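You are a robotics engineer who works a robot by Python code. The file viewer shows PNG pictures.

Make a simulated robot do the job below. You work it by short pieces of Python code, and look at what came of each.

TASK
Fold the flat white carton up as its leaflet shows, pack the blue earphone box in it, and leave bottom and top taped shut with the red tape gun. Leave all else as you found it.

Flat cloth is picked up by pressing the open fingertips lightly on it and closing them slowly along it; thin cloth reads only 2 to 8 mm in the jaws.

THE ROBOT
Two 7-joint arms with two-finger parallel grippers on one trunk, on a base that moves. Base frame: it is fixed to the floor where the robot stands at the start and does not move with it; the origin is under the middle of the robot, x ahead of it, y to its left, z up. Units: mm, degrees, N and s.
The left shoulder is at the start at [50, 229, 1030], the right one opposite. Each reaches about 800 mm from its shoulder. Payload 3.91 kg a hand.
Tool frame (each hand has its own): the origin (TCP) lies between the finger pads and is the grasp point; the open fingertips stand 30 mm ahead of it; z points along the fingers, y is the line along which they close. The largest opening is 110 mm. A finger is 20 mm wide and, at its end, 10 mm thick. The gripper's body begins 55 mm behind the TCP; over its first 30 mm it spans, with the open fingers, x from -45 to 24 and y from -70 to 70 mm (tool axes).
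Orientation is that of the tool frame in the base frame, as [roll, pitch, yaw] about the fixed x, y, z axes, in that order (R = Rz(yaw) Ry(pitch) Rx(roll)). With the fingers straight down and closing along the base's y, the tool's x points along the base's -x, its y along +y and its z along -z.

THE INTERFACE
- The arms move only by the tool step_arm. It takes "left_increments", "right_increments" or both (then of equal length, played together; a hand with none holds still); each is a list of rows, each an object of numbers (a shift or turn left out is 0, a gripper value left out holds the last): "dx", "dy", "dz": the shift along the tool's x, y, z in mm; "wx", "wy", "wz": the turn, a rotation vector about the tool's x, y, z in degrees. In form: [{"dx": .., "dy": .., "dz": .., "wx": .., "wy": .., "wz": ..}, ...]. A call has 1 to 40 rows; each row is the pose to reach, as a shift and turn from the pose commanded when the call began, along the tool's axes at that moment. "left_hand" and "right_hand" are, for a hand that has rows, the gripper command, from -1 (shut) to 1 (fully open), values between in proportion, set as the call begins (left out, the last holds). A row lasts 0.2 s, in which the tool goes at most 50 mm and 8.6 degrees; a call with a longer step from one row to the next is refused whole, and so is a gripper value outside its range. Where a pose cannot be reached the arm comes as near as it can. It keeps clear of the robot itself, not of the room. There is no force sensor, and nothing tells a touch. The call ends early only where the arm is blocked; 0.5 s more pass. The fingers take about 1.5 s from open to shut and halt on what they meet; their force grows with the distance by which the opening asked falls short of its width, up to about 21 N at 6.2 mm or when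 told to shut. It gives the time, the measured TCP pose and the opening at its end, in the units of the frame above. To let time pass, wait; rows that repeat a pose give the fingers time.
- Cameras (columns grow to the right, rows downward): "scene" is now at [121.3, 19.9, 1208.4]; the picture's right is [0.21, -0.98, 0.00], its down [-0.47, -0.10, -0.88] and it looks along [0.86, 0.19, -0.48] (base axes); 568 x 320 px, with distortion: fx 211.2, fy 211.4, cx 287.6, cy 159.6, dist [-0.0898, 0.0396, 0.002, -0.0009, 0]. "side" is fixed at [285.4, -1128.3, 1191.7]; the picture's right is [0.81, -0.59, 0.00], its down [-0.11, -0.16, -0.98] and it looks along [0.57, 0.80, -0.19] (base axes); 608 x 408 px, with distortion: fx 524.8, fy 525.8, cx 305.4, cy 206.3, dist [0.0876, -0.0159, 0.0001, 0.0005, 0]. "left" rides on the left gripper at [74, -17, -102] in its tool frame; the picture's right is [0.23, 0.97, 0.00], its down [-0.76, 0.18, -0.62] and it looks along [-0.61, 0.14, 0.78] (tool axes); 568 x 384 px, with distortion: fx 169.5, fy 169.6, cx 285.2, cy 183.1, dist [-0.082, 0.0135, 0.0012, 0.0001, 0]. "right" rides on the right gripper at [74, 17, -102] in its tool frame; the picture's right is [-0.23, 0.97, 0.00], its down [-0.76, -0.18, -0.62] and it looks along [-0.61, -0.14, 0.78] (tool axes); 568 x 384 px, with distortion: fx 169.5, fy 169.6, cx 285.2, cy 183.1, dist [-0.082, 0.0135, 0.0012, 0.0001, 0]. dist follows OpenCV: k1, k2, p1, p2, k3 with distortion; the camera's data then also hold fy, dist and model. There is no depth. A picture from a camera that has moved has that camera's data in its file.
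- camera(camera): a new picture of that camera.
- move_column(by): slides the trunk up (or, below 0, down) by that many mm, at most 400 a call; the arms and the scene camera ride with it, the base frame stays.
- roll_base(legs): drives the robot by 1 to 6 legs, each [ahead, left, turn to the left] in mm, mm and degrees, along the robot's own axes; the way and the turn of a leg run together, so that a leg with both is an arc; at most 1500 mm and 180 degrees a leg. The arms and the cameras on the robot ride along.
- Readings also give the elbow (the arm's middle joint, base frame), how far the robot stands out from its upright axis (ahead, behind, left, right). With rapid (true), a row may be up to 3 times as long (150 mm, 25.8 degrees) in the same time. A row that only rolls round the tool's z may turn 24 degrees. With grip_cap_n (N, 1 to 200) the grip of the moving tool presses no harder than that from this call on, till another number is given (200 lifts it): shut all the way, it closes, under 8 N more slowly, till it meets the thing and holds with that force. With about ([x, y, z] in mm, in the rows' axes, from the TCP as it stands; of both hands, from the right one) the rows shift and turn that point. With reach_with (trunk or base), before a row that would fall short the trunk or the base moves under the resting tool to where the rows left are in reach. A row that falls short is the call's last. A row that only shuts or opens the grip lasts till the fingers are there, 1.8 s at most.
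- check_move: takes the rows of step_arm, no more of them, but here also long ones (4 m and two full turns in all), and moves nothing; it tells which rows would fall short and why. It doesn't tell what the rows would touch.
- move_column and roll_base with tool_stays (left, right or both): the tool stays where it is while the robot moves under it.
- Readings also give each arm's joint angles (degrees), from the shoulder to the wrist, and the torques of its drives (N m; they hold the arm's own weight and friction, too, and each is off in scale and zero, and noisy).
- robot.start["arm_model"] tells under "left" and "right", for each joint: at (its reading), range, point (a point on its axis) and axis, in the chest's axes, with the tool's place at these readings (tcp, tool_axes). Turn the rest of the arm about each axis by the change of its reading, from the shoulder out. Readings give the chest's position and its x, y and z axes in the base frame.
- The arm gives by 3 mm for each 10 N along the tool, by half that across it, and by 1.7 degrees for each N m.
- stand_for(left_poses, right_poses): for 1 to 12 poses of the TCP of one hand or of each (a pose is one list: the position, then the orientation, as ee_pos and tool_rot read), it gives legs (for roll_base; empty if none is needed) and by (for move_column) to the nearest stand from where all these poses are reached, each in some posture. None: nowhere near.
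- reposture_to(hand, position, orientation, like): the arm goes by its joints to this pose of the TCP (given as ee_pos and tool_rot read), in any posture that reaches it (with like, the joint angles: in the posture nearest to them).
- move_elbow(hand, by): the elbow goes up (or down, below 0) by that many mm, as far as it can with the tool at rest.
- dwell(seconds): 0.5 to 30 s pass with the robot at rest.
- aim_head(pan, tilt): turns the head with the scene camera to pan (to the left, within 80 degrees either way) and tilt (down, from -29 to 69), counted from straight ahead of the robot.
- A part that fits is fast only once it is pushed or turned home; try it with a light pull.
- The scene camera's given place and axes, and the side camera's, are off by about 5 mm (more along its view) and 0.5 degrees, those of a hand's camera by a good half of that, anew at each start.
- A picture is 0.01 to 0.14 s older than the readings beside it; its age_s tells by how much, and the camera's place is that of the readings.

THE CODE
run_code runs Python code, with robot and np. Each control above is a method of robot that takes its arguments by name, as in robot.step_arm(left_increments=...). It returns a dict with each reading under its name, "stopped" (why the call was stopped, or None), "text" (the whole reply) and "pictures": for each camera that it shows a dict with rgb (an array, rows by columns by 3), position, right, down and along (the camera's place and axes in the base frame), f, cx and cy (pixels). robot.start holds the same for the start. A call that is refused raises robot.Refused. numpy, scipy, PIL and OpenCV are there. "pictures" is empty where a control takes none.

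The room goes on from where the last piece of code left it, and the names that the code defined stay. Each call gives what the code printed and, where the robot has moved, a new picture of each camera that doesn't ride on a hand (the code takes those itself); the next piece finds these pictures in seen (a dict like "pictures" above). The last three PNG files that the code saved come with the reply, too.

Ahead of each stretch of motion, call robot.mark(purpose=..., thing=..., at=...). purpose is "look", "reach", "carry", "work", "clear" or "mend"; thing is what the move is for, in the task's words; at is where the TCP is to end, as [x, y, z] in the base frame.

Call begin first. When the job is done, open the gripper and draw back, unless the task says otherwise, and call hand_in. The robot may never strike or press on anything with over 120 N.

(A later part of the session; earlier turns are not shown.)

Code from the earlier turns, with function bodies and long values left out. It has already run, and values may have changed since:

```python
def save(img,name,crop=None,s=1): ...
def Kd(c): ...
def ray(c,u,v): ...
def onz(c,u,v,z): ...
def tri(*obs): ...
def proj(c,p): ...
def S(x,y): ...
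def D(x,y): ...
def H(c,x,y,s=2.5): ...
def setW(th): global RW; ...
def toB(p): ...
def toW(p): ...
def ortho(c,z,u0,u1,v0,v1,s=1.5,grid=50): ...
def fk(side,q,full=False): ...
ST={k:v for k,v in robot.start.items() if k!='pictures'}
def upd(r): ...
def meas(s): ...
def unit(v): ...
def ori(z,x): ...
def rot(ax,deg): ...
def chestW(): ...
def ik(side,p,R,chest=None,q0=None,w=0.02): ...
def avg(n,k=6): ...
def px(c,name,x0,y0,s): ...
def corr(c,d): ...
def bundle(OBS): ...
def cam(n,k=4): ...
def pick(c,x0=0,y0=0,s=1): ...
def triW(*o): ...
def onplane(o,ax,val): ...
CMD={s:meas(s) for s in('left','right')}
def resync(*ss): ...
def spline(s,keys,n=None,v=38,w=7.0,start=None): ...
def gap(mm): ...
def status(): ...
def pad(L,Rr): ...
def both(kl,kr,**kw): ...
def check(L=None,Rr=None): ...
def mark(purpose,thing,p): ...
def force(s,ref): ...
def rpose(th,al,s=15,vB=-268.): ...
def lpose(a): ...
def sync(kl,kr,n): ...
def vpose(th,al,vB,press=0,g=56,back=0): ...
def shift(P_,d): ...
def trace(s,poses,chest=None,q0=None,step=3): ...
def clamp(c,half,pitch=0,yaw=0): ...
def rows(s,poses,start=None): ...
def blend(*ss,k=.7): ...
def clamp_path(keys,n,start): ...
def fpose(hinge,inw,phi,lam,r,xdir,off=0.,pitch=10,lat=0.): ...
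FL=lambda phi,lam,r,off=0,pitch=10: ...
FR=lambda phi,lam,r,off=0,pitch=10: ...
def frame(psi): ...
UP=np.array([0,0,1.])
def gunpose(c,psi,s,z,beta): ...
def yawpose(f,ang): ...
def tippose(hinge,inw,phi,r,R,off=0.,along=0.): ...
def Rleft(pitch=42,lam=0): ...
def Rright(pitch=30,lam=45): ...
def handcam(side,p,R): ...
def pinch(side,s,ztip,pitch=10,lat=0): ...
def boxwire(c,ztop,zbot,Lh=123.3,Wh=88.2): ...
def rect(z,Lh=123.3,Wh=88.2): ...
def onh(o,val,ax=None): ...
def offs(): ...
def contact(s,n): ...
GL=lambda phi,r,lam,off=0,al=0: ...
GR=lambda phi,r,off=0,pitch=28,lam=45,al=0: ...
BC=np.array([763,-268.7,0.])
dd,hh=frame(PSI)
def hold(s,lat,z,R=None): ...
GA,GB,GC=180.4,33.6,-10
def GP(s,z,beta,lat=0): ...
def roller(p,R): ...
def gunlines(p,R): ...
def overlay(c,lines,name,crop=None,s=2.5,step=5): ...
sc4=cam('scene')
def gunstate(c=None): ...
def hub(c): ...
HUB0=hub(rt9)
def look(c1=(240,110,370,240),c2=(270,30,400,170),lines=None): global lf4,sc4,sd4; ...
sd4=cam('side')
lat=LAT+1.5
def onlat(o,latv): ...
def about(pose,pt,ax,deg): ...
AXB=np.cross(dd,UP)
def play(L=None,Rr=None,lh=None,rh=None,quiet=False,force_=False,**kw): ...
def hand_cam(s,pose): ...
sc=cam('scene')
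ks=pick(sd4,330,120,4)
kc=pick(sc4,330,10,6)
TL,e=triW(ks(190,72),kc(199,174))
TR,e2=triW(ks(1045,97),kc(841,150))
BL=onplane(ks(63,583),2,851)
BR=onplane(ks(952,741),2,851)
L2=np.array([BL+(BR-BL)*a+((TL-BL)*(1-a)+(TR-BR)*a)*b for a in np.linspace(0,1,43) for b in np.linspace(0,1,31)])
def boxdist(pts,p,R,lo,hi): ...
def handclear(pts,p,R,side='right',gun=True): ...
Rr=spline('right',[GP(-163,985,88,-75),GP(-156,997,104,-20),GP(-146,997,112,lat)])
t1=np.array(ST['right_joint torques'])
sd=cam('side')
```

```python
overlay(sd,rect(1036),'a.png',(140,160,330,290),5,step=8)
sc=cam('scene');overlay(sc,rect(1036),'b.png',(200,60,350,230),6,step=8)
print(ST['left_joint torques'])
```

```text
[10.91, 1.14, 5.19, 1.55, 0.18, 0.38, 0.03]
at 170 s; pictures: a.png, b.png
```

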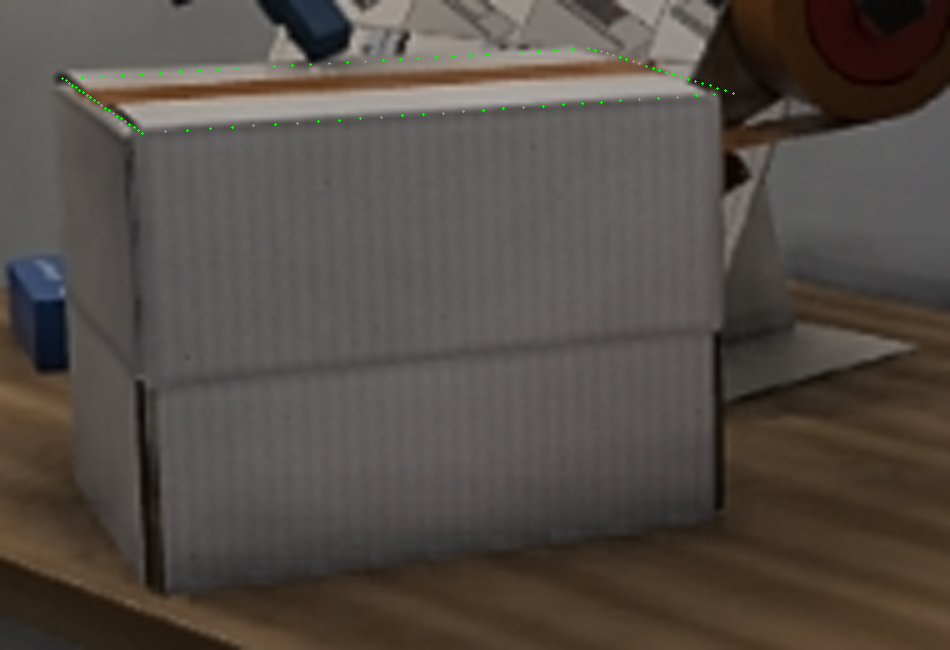

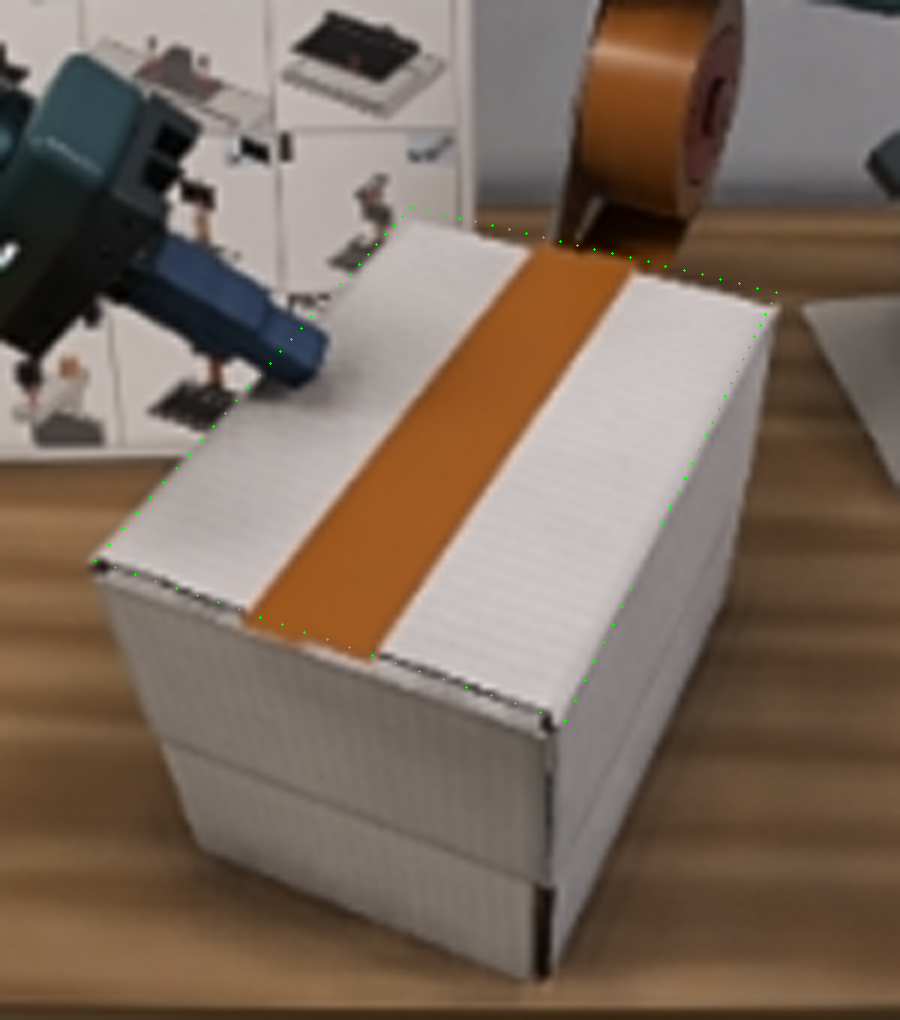

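```python
pl,Rl=meas('left');CMD['left']=(pl+[0,0,-1.5],CMD['left'][1])
play([shift(CMD['left'],[0,0,-2.2]),shift(CMD['left'],[0,0,-4.5])],None);print(ST['left_joint torques'])
play(None,spline('right',[GP(-124,997,112,lat)],n=3));gunstate();print(force('right',t1),ST['right_joint torques'])
sd=cam('side');overlay(sd,rect(1036),'a.png',(250,140,350,230),9,step=8)
```

```text
left tcp [ 778.8 -184.  1065.3] off [ 0.4 -0.8  4.2] rot off [-0.9  0.1  0.1] gap 0.0 q [71, 46, -66, 93, 112, -64, 24] elb [ 539.  147. 1140.]
right tcp [ 967.4 -366.9 1149. ] off [-0.7  1.3 -2.7] rot off [-0.6 -1.2 -0.3] gap 22.0 q [86, 25, -94, 46, 7, 46, 102] elb [ 609. -633. 1183.]
[8.55, 1.51, 3.69, 0.59, -0.45, 0.22, -0.06]
left tcp [ 778.8 -184.  1065.2] off [ 0.4 -0.8  4.1] rot off [-1.   0.1  0.1] gap 0.0 q [71, 46, -66, 93, 112, -64, 24] elb [ 539.  147. 1140.]
right tcp [ 961.7 -365.8 1148.7] off [-1.8  0.5 -3. ] rot off [-0.7 -1.3 -0.4] gap 22.4 q [86, 26, -94, 49, 7, 44, 101] elb [ 603. -633. 1183.]
gun turn -0.5 slip 3.7 r 0.6 | roller s -126.5 lat -1.5 z 987.2 beta 110.0 | gap 22.4
[5.8 0.1 0.2] [17.62, 0.18, 7.79, 0.99, 1.58, 1.19, 0.72]
at 171 s; pictures: scene, side, a.png
```

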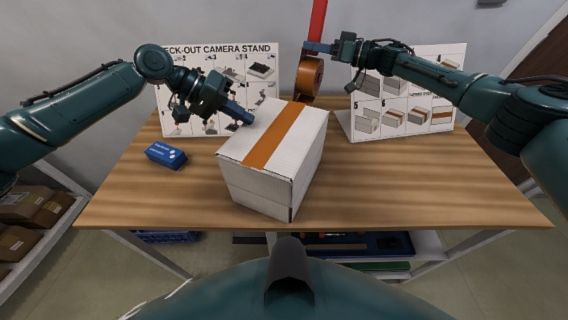

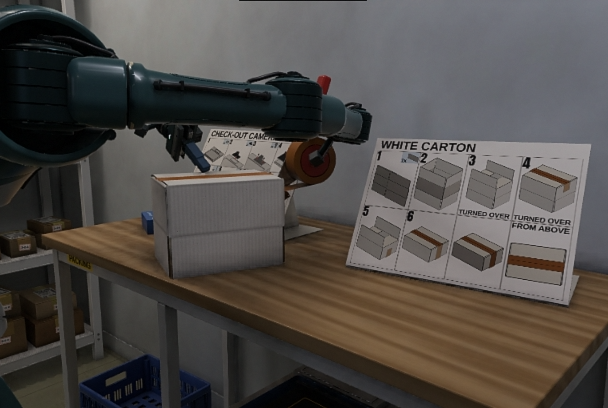

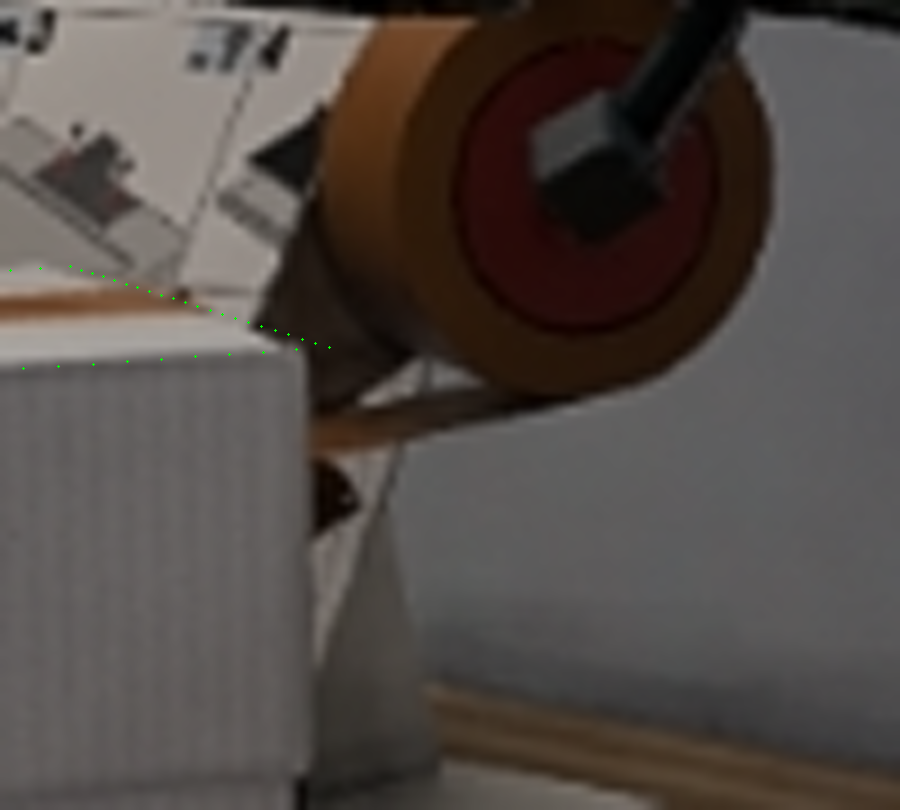

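```python
play(None,spline('right',[GP(-124,1019,112,lat)],n=4));gunstate();print(force('right',t1),ST['right_joint torques'])
sd=cam('side');overlay(sd,rect(1036),'a.png',(250,140,350,230),9,step=8)
```

```text
left tcp [ 778.8 -184.  1065.2] off [ 0.4 -0.8  4.1] rot off [-1.   0.1  0.1] gap 0.0 q [71, 46, -66, 93, 112, -64, 24] elb [ 539.  147. 1140.]
right tcp [ 962.5 -364.4 1170.7] off [-1.   1.9 -3. ] rot off [-0.7 -1.2 -0.4] gap 22.4 q [88, 26, -94, 50, 7, 44, 104] elb [ 605. -640. 1193.]
gun turn -0.8 slip 3.8 r 0.6 | roller s -127.1 lat 0.1 z 1008.8 beta 109.8 | gap 22.4
[ 2.6 -0.9  0.2] [17.94, -0.08, 7.87, 0.35, 1.57, 0.9, 0.65]
at 172 s; pictures: scene, side, a.png
```

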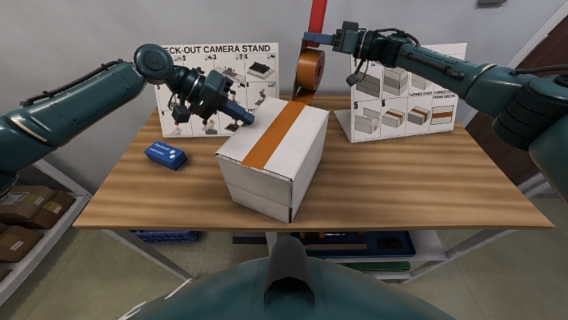

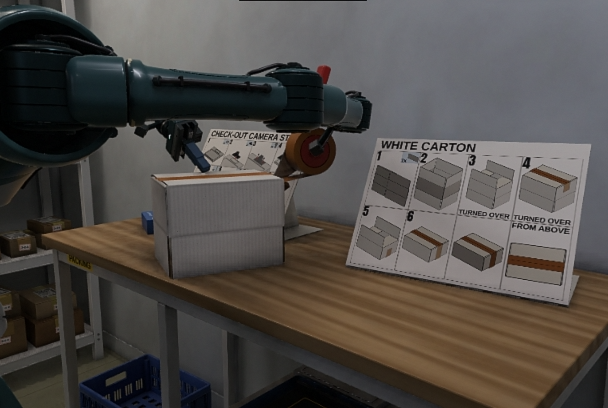

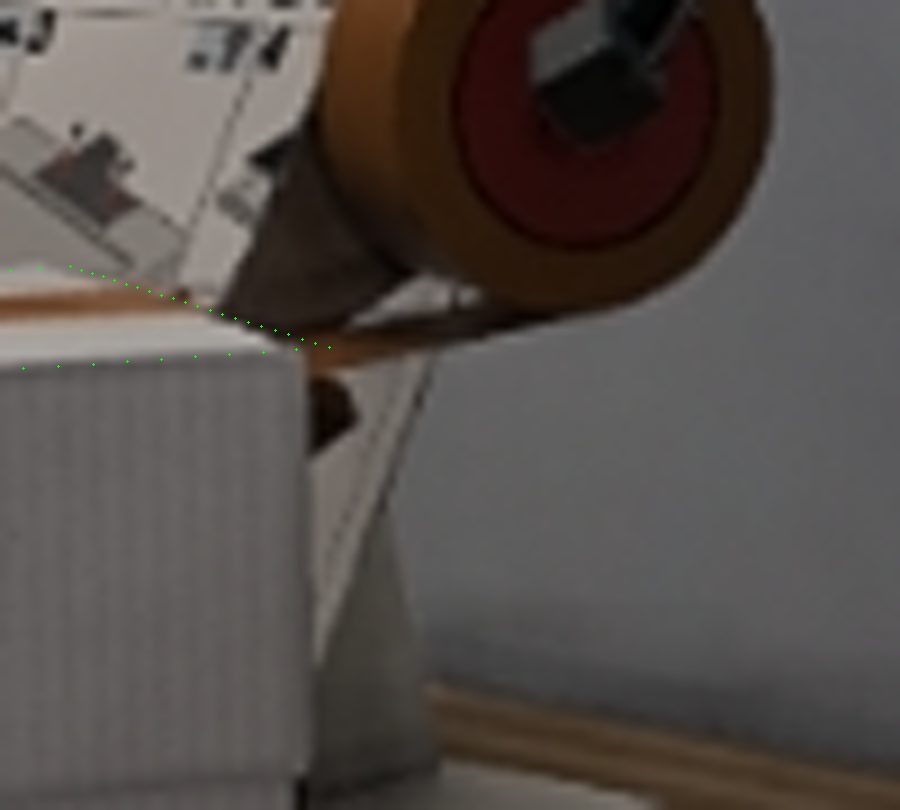

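```python
play(None,spline('right',[GP(-113,1001,113,lat)],n=5));gunstate();print(force('right',t1),ST['right_joint torques'])
sd=cam('side');overlay(sd,rect(1036),'a.png',(250,140,350,230),9,step=8)
```

```text
left tcp [ 778.9 -184.1 1065.2] off [ 0.5 -0.8  4.1] rot off [-1.   0.1  0.1] gap 0.0 q [71, 46, -66, 93, 112, -64, 24] elb [ 539.  147. 1140.]
right tcp [ 955.  -362.2 1150.3] off [-0.9  0.9 -3.6] rot off [-0.8 -1.4 -0.1] gap 23.9 q [86, 28, -94, 52, 7, 42, 102] elb [ 604. -643. 1184.]
gun turn -4.0 slip 4.4 r 0.6 | roller s -125.9 lat -1.6 z 984.0 beta 107.4 | gap 23.9
[ 5.3 -0.5  0.6] [16.89, -0.16, 8.24, 1.02, 1.62, 1.23, 0.79]
at 173 s; pictures: scene, side, a.png
```

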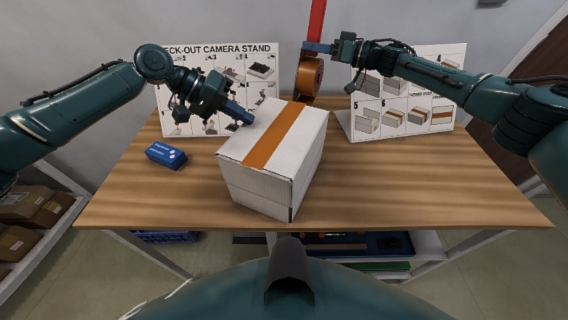

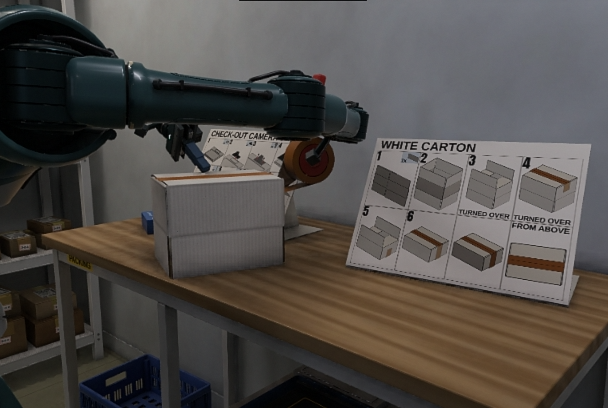

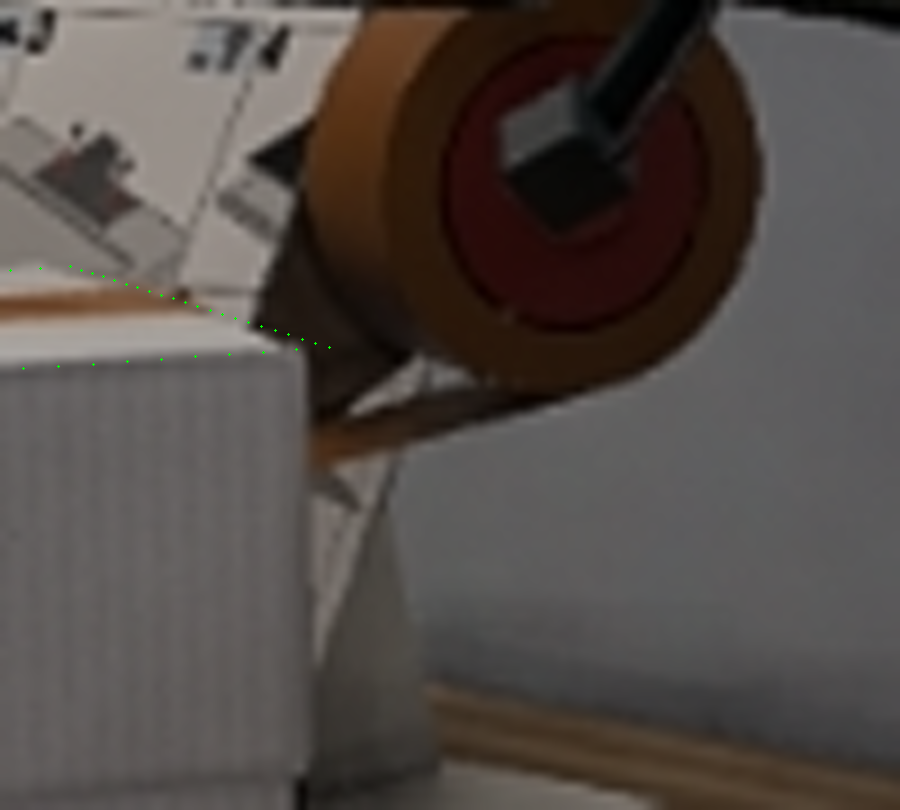

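```python
pv=BC+dd*-127+UP*984
A1=about(CMD['right'],pv,AXB,9);A2=shift(A1,UP*22+dd*2.5);A3=shift(A1,UP*41+dd*5)
Rr=spline('right',[A1,A2,A3],n=11);print(min(min(handclear(L2,*x).values()) for x in Rr))
mark('work','tape gun up the far end wall',A3[0])
play(None,Rr);gunstate();print(force('right',t1),ST['right_joint torques'])
sd=cam('side');overlay(sd,rect(1036),'a.png',(250,140,350,230),9,step=8)
```

```text
37
left tcp [ 778.9 -184.1 1065.2] off [ 0.5 -0.8  4.1] rot off [-1.   0.1  0.1] gap 0.0 q [71, 46, -66, 93, 112, -64, 24] elb [ 539.  147. 1140.]
right tcp [ 974.4 -371.5 1175.5] off [-0.4 -0.4 -3.7] rot off [-0.7 -1.2 -0.1] gap 24.5 q [89, 24, -96, 43, 8, 48, 114] elb [ 612. -624. 1200.]
gun turn -6.0 slip 5.0 r 0.6 | roller s -127.0 lat -2.3 z 1020.9 beta 114.6 | gap 24.5
[ 0.6 -3.7  0.4] [18.21, -1.76, 7.29, 0.39, 1.76, 1.2, 0.8]
at 176 s; pictures: scene, side, a.png
```

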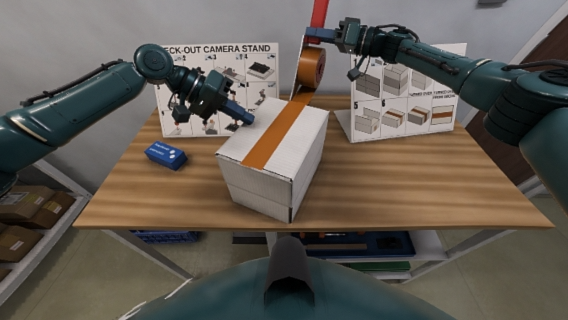

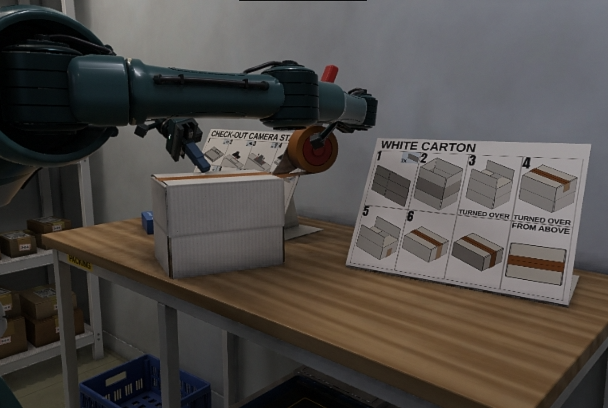

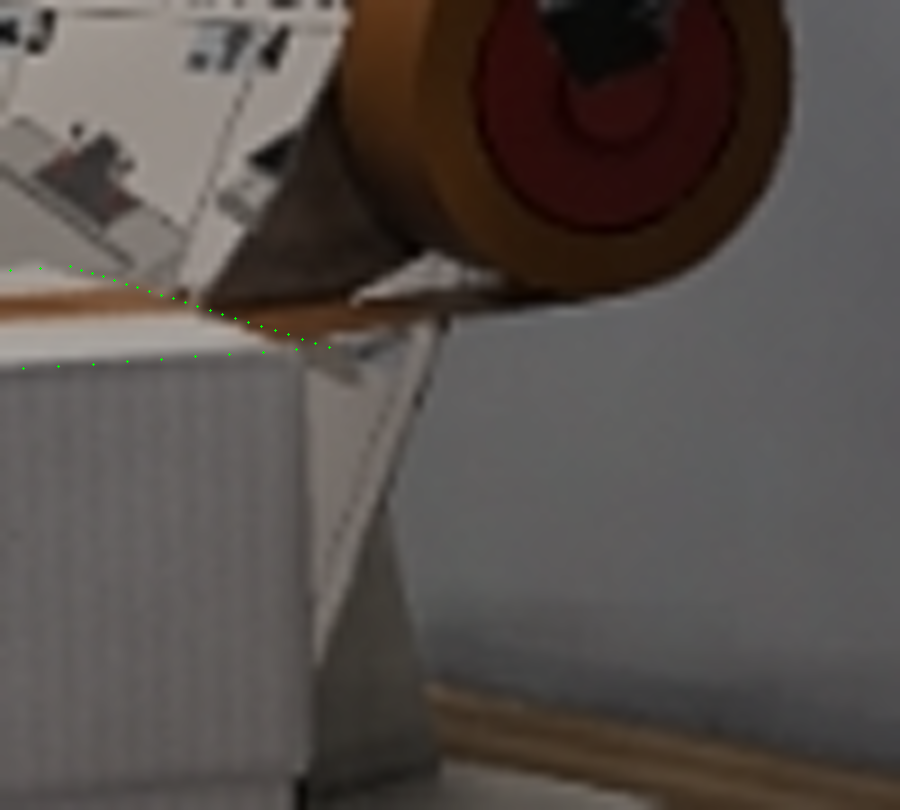

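```python
GAq,GBq=185.0,31.0
def GQ(s,z,beta,lat=0):
    """commanded pose whose free-hanging, seated roller centre is at (s,z)"""
    b_=np.radians(beta);a=dd*np.cos(b_)+UP*np.sin(b_);b=-dd*np.sin(b_)+UP*np.cos(b_)
    p=BC+dd*(s-1.9)+UP*(z+3.2)+GAq*a+GBq*b+(GC+lat)*hh
    b2=np.radians(beta-1.0);return p,ori(hh,-(dd*np.cos(b2)+UP*np.sin(b2)))
def GQinv(pose):
    p,R=pose;a=-R[:,0];beta=np.degrees(np.arctan2(a[2],a@dd))+1;q=GQ(0,0,beta)[0];x=p-q;return np.array([x@dd,x[2],beta,x@hh]).round(1)
def gs():
    c=cam('right',2);h=hub(c);ang=np.degrees(np.arctan2(h[1],h[0])-np.arctan2(HUB0[1],HUB0[0]));sl=np.hypot(*h[:2])-np.hypot(*HUB0[:2])
    p,R=meas('right');R=R@rot([0,0,1],ang);ro=p+R@np.array([180.4+sl,0,0])-31*np.cross(R[:,2],-R[:,0])-GC*R[:,2];x=ro-BC;a=-R[:,0]
    print('turn %.1f slip %.1f | roller s %.1f lat %.1f z %.1f beta %.1f | gap %s | cmd'%(ang,sl,x@dd,x@hh,ro[2],np.degrees(np.arctan2(a[2],a@dd)),ST['right_finger_gap']),GQinv(CMD['right']),'tq',ST['right_joint torques']);return ang,sl,x@dd,ro[2]
gs();s0,z0,b0,l0=GQinv(CMD['right'])
lat=-1.0
Rr=spline('right',[GQ(s0+1.5,z0+8,b0,lat),GQ(s0+4,z0+6.5,b0,lat)],n=4)
Rr+=spline('right',[GQ(-110,1051,118,lat),GQ(-114,1054,108,lat),GQ(-112,1047.5,95,lat)],n=8,start=Rr[-1])
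play(None,Rr);gs()
sd=cam('side');overlay(sd,rect(1036),'a.png',(230,130,330,220),9,step=8)
```

```text
turn -6.0 slip 5.0 | roller s -129.4 lat -2.3 z 1019.8 beta 114.6 | gap 24.5 | cmd [-106.3 1037.7  123.    -1.5] tq [18.21, -1.76, 7.29, 0.39, 1.76, 1.2, 0.8]
left tcp [ 778.9 -184.  1065.4] off [ 0.6 -0.7  4.3] rot off [-1.  -0.1  0.2] gap 0.0 q [71, 46, -66, 93, 112, -64, 24] elb [ 540.  148. 1133.]
right tcp [ 902.6 -340.3 1235.6] off [-4.3  1.4  3.3] rot off [ 0.5  0.3 -0.1] gap 21.9 q [95, 36, -93, 74, 3, 29, 96] elb [ 578. -683. 1228.]
turn 1.4 slip 6.1 | roller s -106.4 lat -0.4 z 1053.4 beta 95.9 | gap 21.9 | cmd [-1.1200e+02  1.0475e+03  9.5000e+01 -1.0000e+00] tq [10.69, -0.05, 4.07, -0.67, -0.35, 0.51, -0.17]
at 179 s; pictures: scene, side, a.png
```

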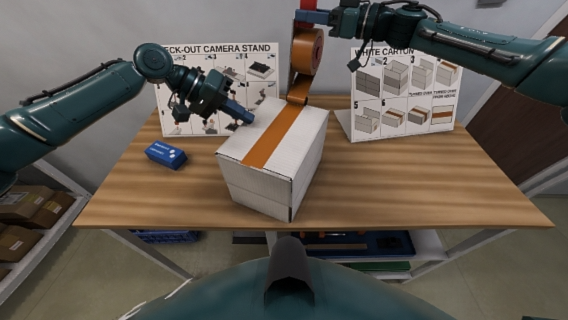

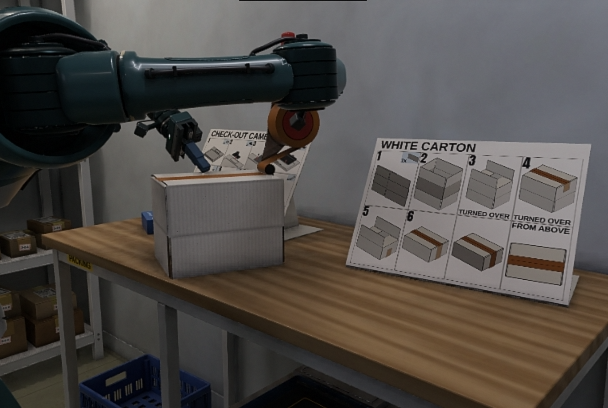

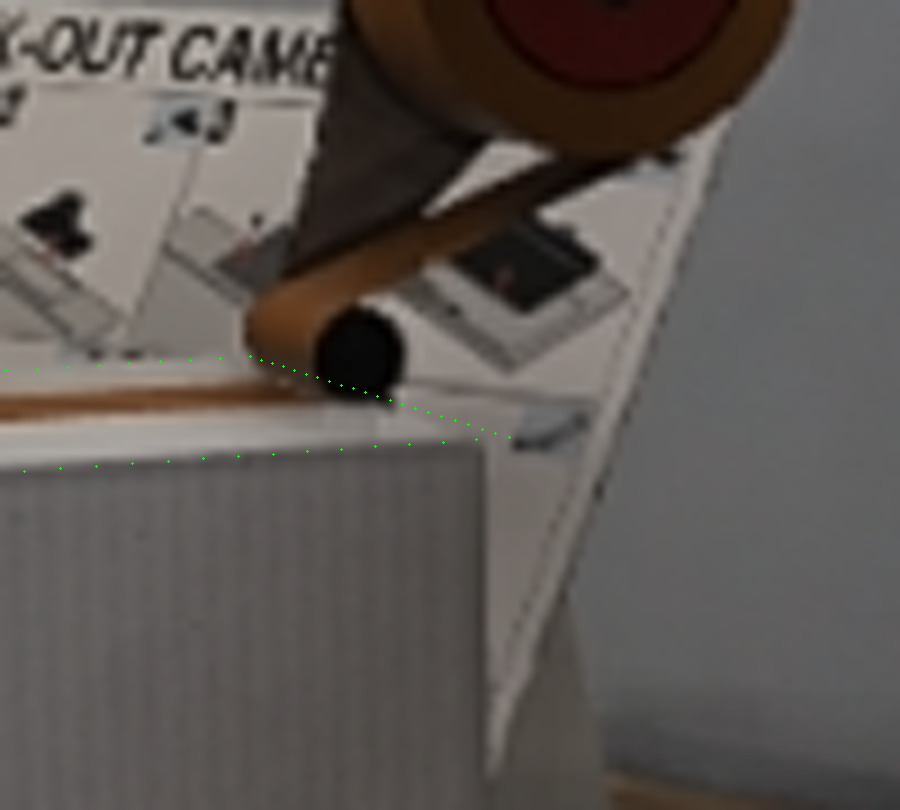

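```python
GAq=186.5
Rr=spline('right',[GQ(-85,1048.5,83,lat),GQ(-35,1048,72,lat),GQ(5,1048,66,lat)],v=26)
mark('work','tape gun along the bottom seam',Rr[-1][0])
play(None,Rr);gs()
pl0=meas('left')[0];pr0=meas('right')[0];tl0=np.array(ST['left_joint torques'])
r=upd(robot.roll_base(legs=[[-85,0,0]],tool_stays='both'));print(r['stopped']);status();print(chestW()[0]);gs();print(ST['left_joint torques'],tl0)
sd=cam('side');overlay(sd,rect(1036),'a.png',(130,100,310,280),5,step=8)
```

```text
left tcp [ 778.9 -184.  1065.4] off [ 0.6 -0.7  4.3] rot off [-0.9 -0.1  0.2] gap 0.0 q [71, 46, -66, 93, 112, -64, 24] elb [ 540.  148. 1133.]
right tcp [ 707.5 -257.6 1232.9] off [-4.6  1.4 -1.3] rot off [-0.6 -1.1  0.4] gap 21.9 q [101, 45, -96, 122, -8, -10, 79] elb [ 551. -721. 1246.]
turn 1.1 slip 6.3 | roller s 4.2 lat -1.6 z 1050.7 beta 64.9 | gap 21.9 | cmd [ 5.000e+00  1.048e+03  6.600e+01 -1.000e+00] tq [8.23, -0.29, 5.08, -1.06, 0.33, 0.31, 0.44]
None
left tcp [ 778.7 -182.7 1065.3] off [0.3 0.5 4.2] rot off [-1.   0.   0.1] gap 0.0 q [75, 32, -66, 66, 113, -72, 12] elb [ 504.   91. 1146.]
right tcp [ 708.9 -258.  1233.8] off [-3.2  1.  -0.4] rot off [-0.4 -0.6  0.4] gap 21.9 q [95, 38, -92, 103, -8, 3, 77] elb [ 490. -696. 1229.]
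[ 185.35178072 -287.87073034 1207.5       ]
turn 1.1 slip 6.2 | roller s 4.5 lat -1.6 z 1051.2 beta 65.4 | gap 21.9 | cmd [ 5.000e+00  1.048e+03  6.600e+01 -1.000e+00] tq [10.02, 0.44, 5.62, -0.87, 0.34, 0.04, 0.35]
[11.17, 0.96, 3.02, 1.53, -0.5, 0.36, 0.01] [ 9.1   1.3   3.45  1.51 -0.25 -0.14  0.  ]
at 184 s; pictures: scene, side, a.png
```

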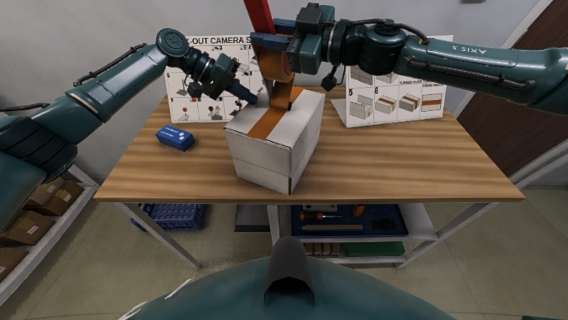

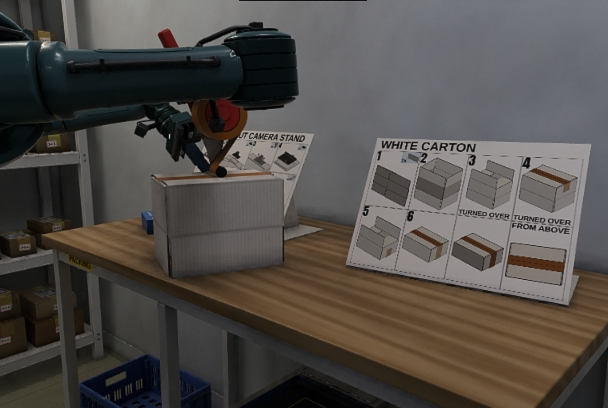

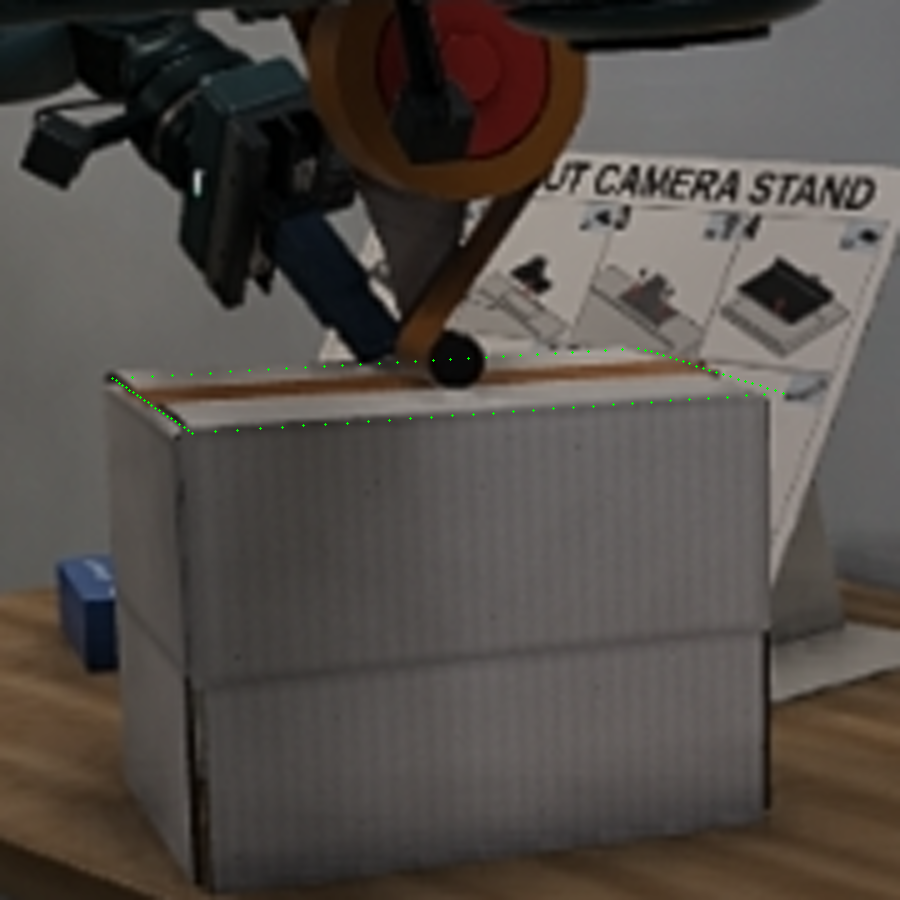

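```python
corner=[GQ(124,1047,52,lat),GQ(136,1048,44,lat),GQ(142,1041,32,lat),GQ(139,1033,23,lat),GQ(133.5,1029,19,lat),GQ(133,975,17,lat)]
full=spline('right',[GQ(60,1047,62,lat),GQ(105,1046.5,57,lat)]+corner,n=30);check(None,full);trace('right',full,q0=ST['right_joint angles'],step=4)
Rr=spline('right',[GQ(60,1047,62,lat),GQ(100,1046.5,58,lat)],v=26)
play([shift(CMD['left'],[0,0,-1.5])]*len(Rr),Rr);gs();print(ST['left_joint torques'])
sd=cam('side');overlay(sd,rect(1036),'a.png',(110,110,230,230),8,step=8)
```

```text
every row is in reach
right 0 [ 708. -257. 1234.] [ 95.  39. -92. 104.  -8.   2.  77.] 0.0 0.0 [ 488. -695. 1230.]
right 4 [ 657. -236. 1230.] [ 96.  39. -93. 114.  -4.  -8.  70.] 0.0 0.0 [ 488. -696. 1235.]
right 8 [ 605. -214. 1225.] [ 95.  37. -91. 124.   1. -20.  60.] 0.0 0.0 [ 494. -687. 1228.]
right 12 [ 555. -192. 1214.] [ 90.  32. -89. 131.   2. -32.  48.] 0.0 0.0 [ 507. -667. 1209.]
right 16 [ 519. -177. 1193.] [ 84.  28. -88. 136.  -1. -41.  34.] 0.0 0.0 [ 517. -643. 1179.]
right 20 [ 494. -167. 1161.] [ 75.  24. -89. 137.  -7. -46.  19.] 0.0 0.0 [ 516. -625. 1132.]
right 24 [ 485. -162. 1122.] [ 64.  23. -90. 136. -14. -45.   5.] 0.0 0.0 [ 499. -622. 1081.]
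right 28 [ 482. -162. 1068.] [ 50.  25. -89. 132. -23. -37.  -3.] 0.0 0.0 [ 457. -629. 1022.]
right 29 [ 482. -161. 1062.] [ 45.  25. -86. 131. -21. -35.  -9.] 0.0 0.0 [ 441. -629. 1004.]
left tcp [ 778.7 -182.5 1065.6] off [0.4 0.7 6. ] rot off [-1.2 -0.   0.1] gap 0.0 q [75, 32, -65, 66, 113, -72, 12] elb [ 502.   91. 1146.]
right tcp [ 599.3 -211.  1222.7] off [-2.3  1.1 -1.6] rot off [-0.8 -1.6  0.2] gap 21.9 q [100, 36, -97, 125, -9, -21, 71] elb [ 495. -683. 1251.]
turn 1.0 slip 6.3 | roller s 95.1 lat -0.8 z 1050.3 beta 56.2 | gap 21.9 | cmd [ 1.0000e+02  1.0465e+03  5.8000e+01 -1.0000e+00] tq [9.81, 0.04, 5.32, -1.13, 0.56, 0.33, 0.57]
[11.53, 0.88, 3.51, 1.98, -0.12, 0.04, 0.01]
at 185 s; pictures: scene, side, a.png
```

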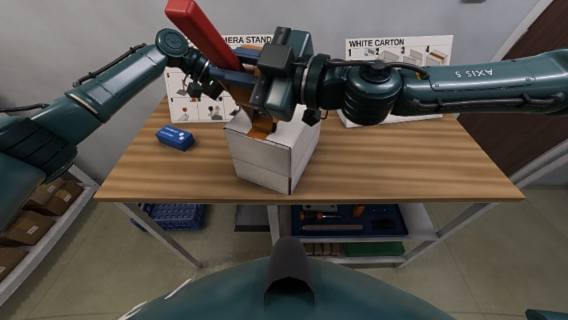

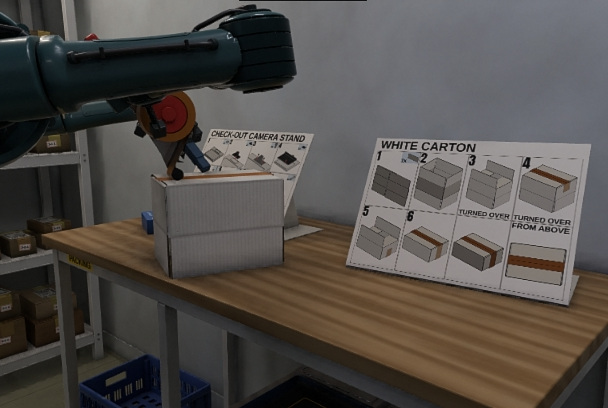

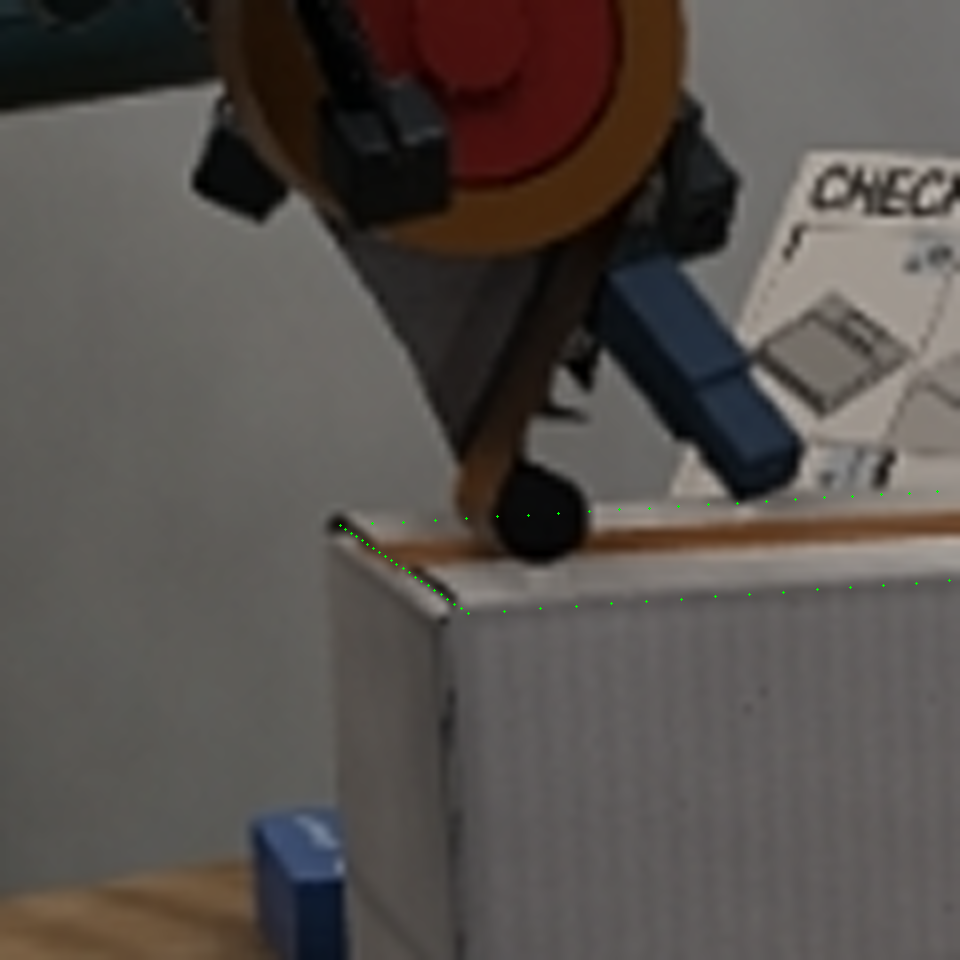

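```python
Rr=spline('right',[GQ(128,1047.5,55,lat),GQ(140,1049,46,lat),GQ(144,1041,33,lat),GQ(140,1033,23,lat),GQ(133.5,1030,19,lat),GQ(133,1005,18,lat)],n=13)
mark('work','tape gun round the near edge and down the end wall',Rr[-1][0])
play([shift(CMD['left'],[0,0,-3])]*len(Rr),Rr);gs();print(ST['left_joint torques'])
sd=cam('side');overlay(sd,rect(1036),'a.png',(80,120,200,240),8,step=8)
save(np.clip(sd['rgb'].astype(float)*2.2,0,255).astype(np.uint8),'b.png',(125,165,185,225),15)
```

```text
left tcp [ 780.6 -183.7 1064.8] off [ 2.2 -0.5  8.2] rot off [-1.4 -0.2  0.3] gap 0.0 q [75, 32, -65, 66, 113, -72, 11] elb [ 503.   91. 1146.]
right tcp [ 480.  -161.2 1091.5] off [-3.6  0.9 -3.8] rot off [-0.   0.1  0.6] gap 23.0 q [94, 14, -121, 134, -35, -59, 45] elb [ 542. -571. 1219.]
turn 4.5 slip 5.8 | roller s 141.0 lat 0.0 z 994.1 beta 21.6 | gap 23.0 | cmd [ 1.330e+02  1.005e+03  1.800e+01 -1.000e+00] tq [11.44, 2.29, 7.38, -0.92, -1.1, -1.17, -0.46]
[9.96, 0.91, 2.35, 2.16, -0.27, -0.77, 0.04]
at 188 s; pictures: scene, side, a.png, b.png
```

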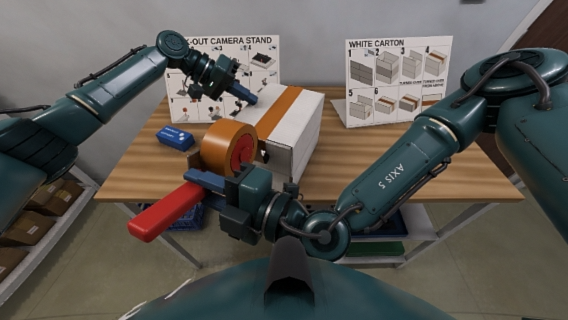

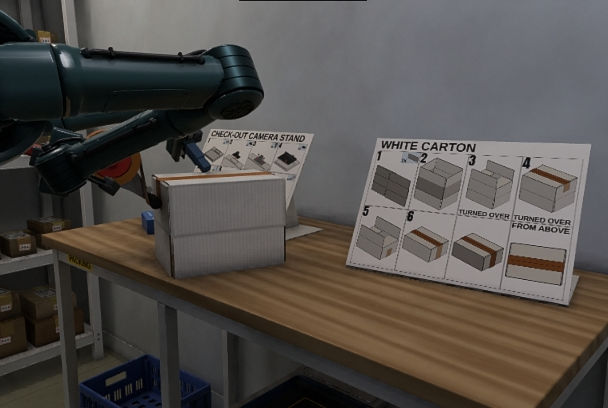

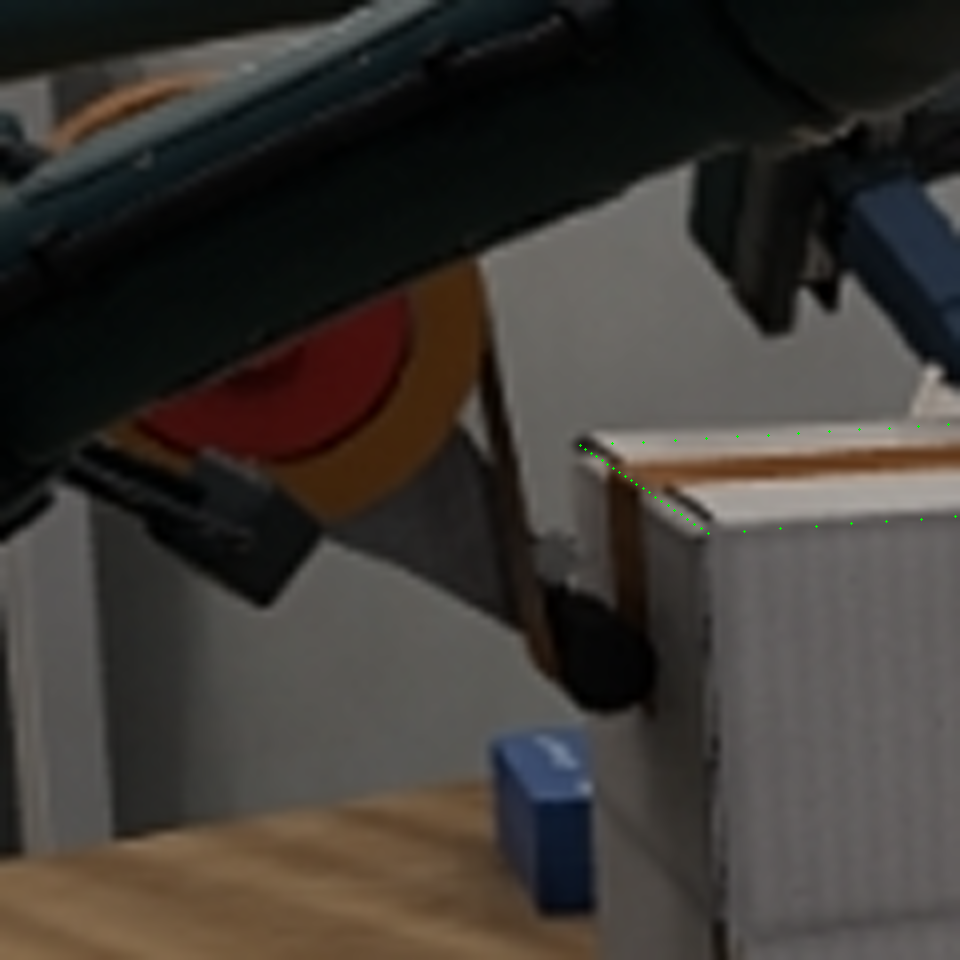

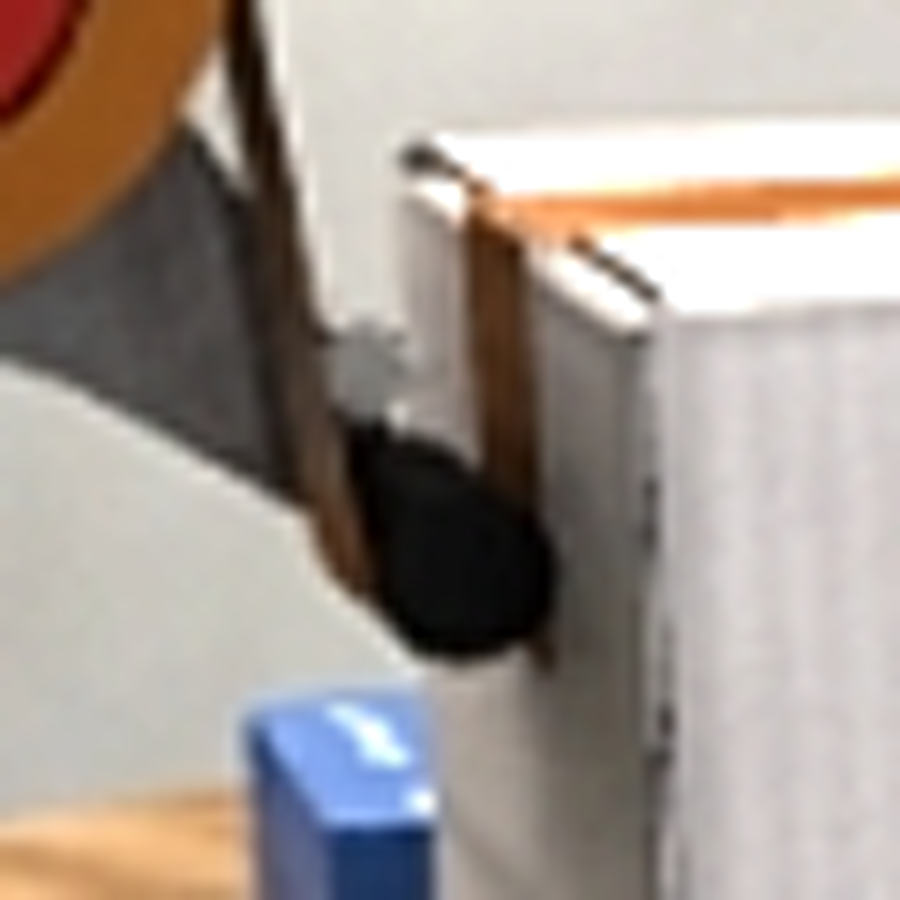

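```python
Rr=spline('right',[GQ(133,987,18,lat)],n=4)
play(None,Rr);gs()
sd=cam('side');save(np.clip(sd['rgb'].astype(float)*2.2,0,255).astype(np.uint8),'a.png',(125,165,185,225),15)
Rr=spline('right',[GQ(135,983,34,lat),GQ(137,980,49,lat)],n=7)
mark('work','tape gun: cut the tape',Rr[-1][0])
play(None,Rr);gs()
sd=cam('side');save(np.clip(sd['rgb'].astype(float)*2.2,0,255).astype(np.uint8),'b.png',(125,165,185,225),15)
```

```text
left tcp [ 780.6 -183.7 1064.8] off [ 2.2 -0.5  8.2] rot off [-1.4 -0.2  0.3] gap 0.0 q [75, 32, -65, 66, 113, -72, 12] elb [ 501.   92. 1142.]
right tcp [ 478.4 -162.  1074.1] off [-5.2 -0.  -3.2] rot off [-0.   0.2  0.8] gap 23.0 q [92, 13, -123, 133, -38, -59, 46] elb [ 547. -571. 1209.]
turn 4.6 slip 5.7 | roller s 142.5 lat -0.9 z 976.2 beta 21.8 | gap 23.0 | cmd [133. 987.  18.  -1.] tq [11.3, 3.1, 6.67, -1.56, -1.09, -1.3, -0.5]
left tcp [ 780.6 -183.7 1064.7] off [ 2.2 -0.5  8.1] rot off [-1.4 -0.1  0.3] gap 0.0 q [75, 32, -65, 66, 113, -72, 11] elb [ 500.   92. 1145.]
right tcp [ 542.5 -189.4 1139.8] off [-0.7 -2.1 -4.5] rot off [-0.4 -0.4  0. ] gap 23.0 q [94, 28, -109, 132, -28, -39, 72] elb [ 519. -649. 1225.]
turn 3.8 slip 6.0 | roller s 141.5 lat -3.7 z 974.9 beta 51.3 | gap 23.0 | cmd [137. 980.  49.  -1.] tq [11.92, 0.11, 8.7, -0.16, -1.15, -0.46, -0.12]
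at 191 s; pictures: scene, side, a.png, b.png
```

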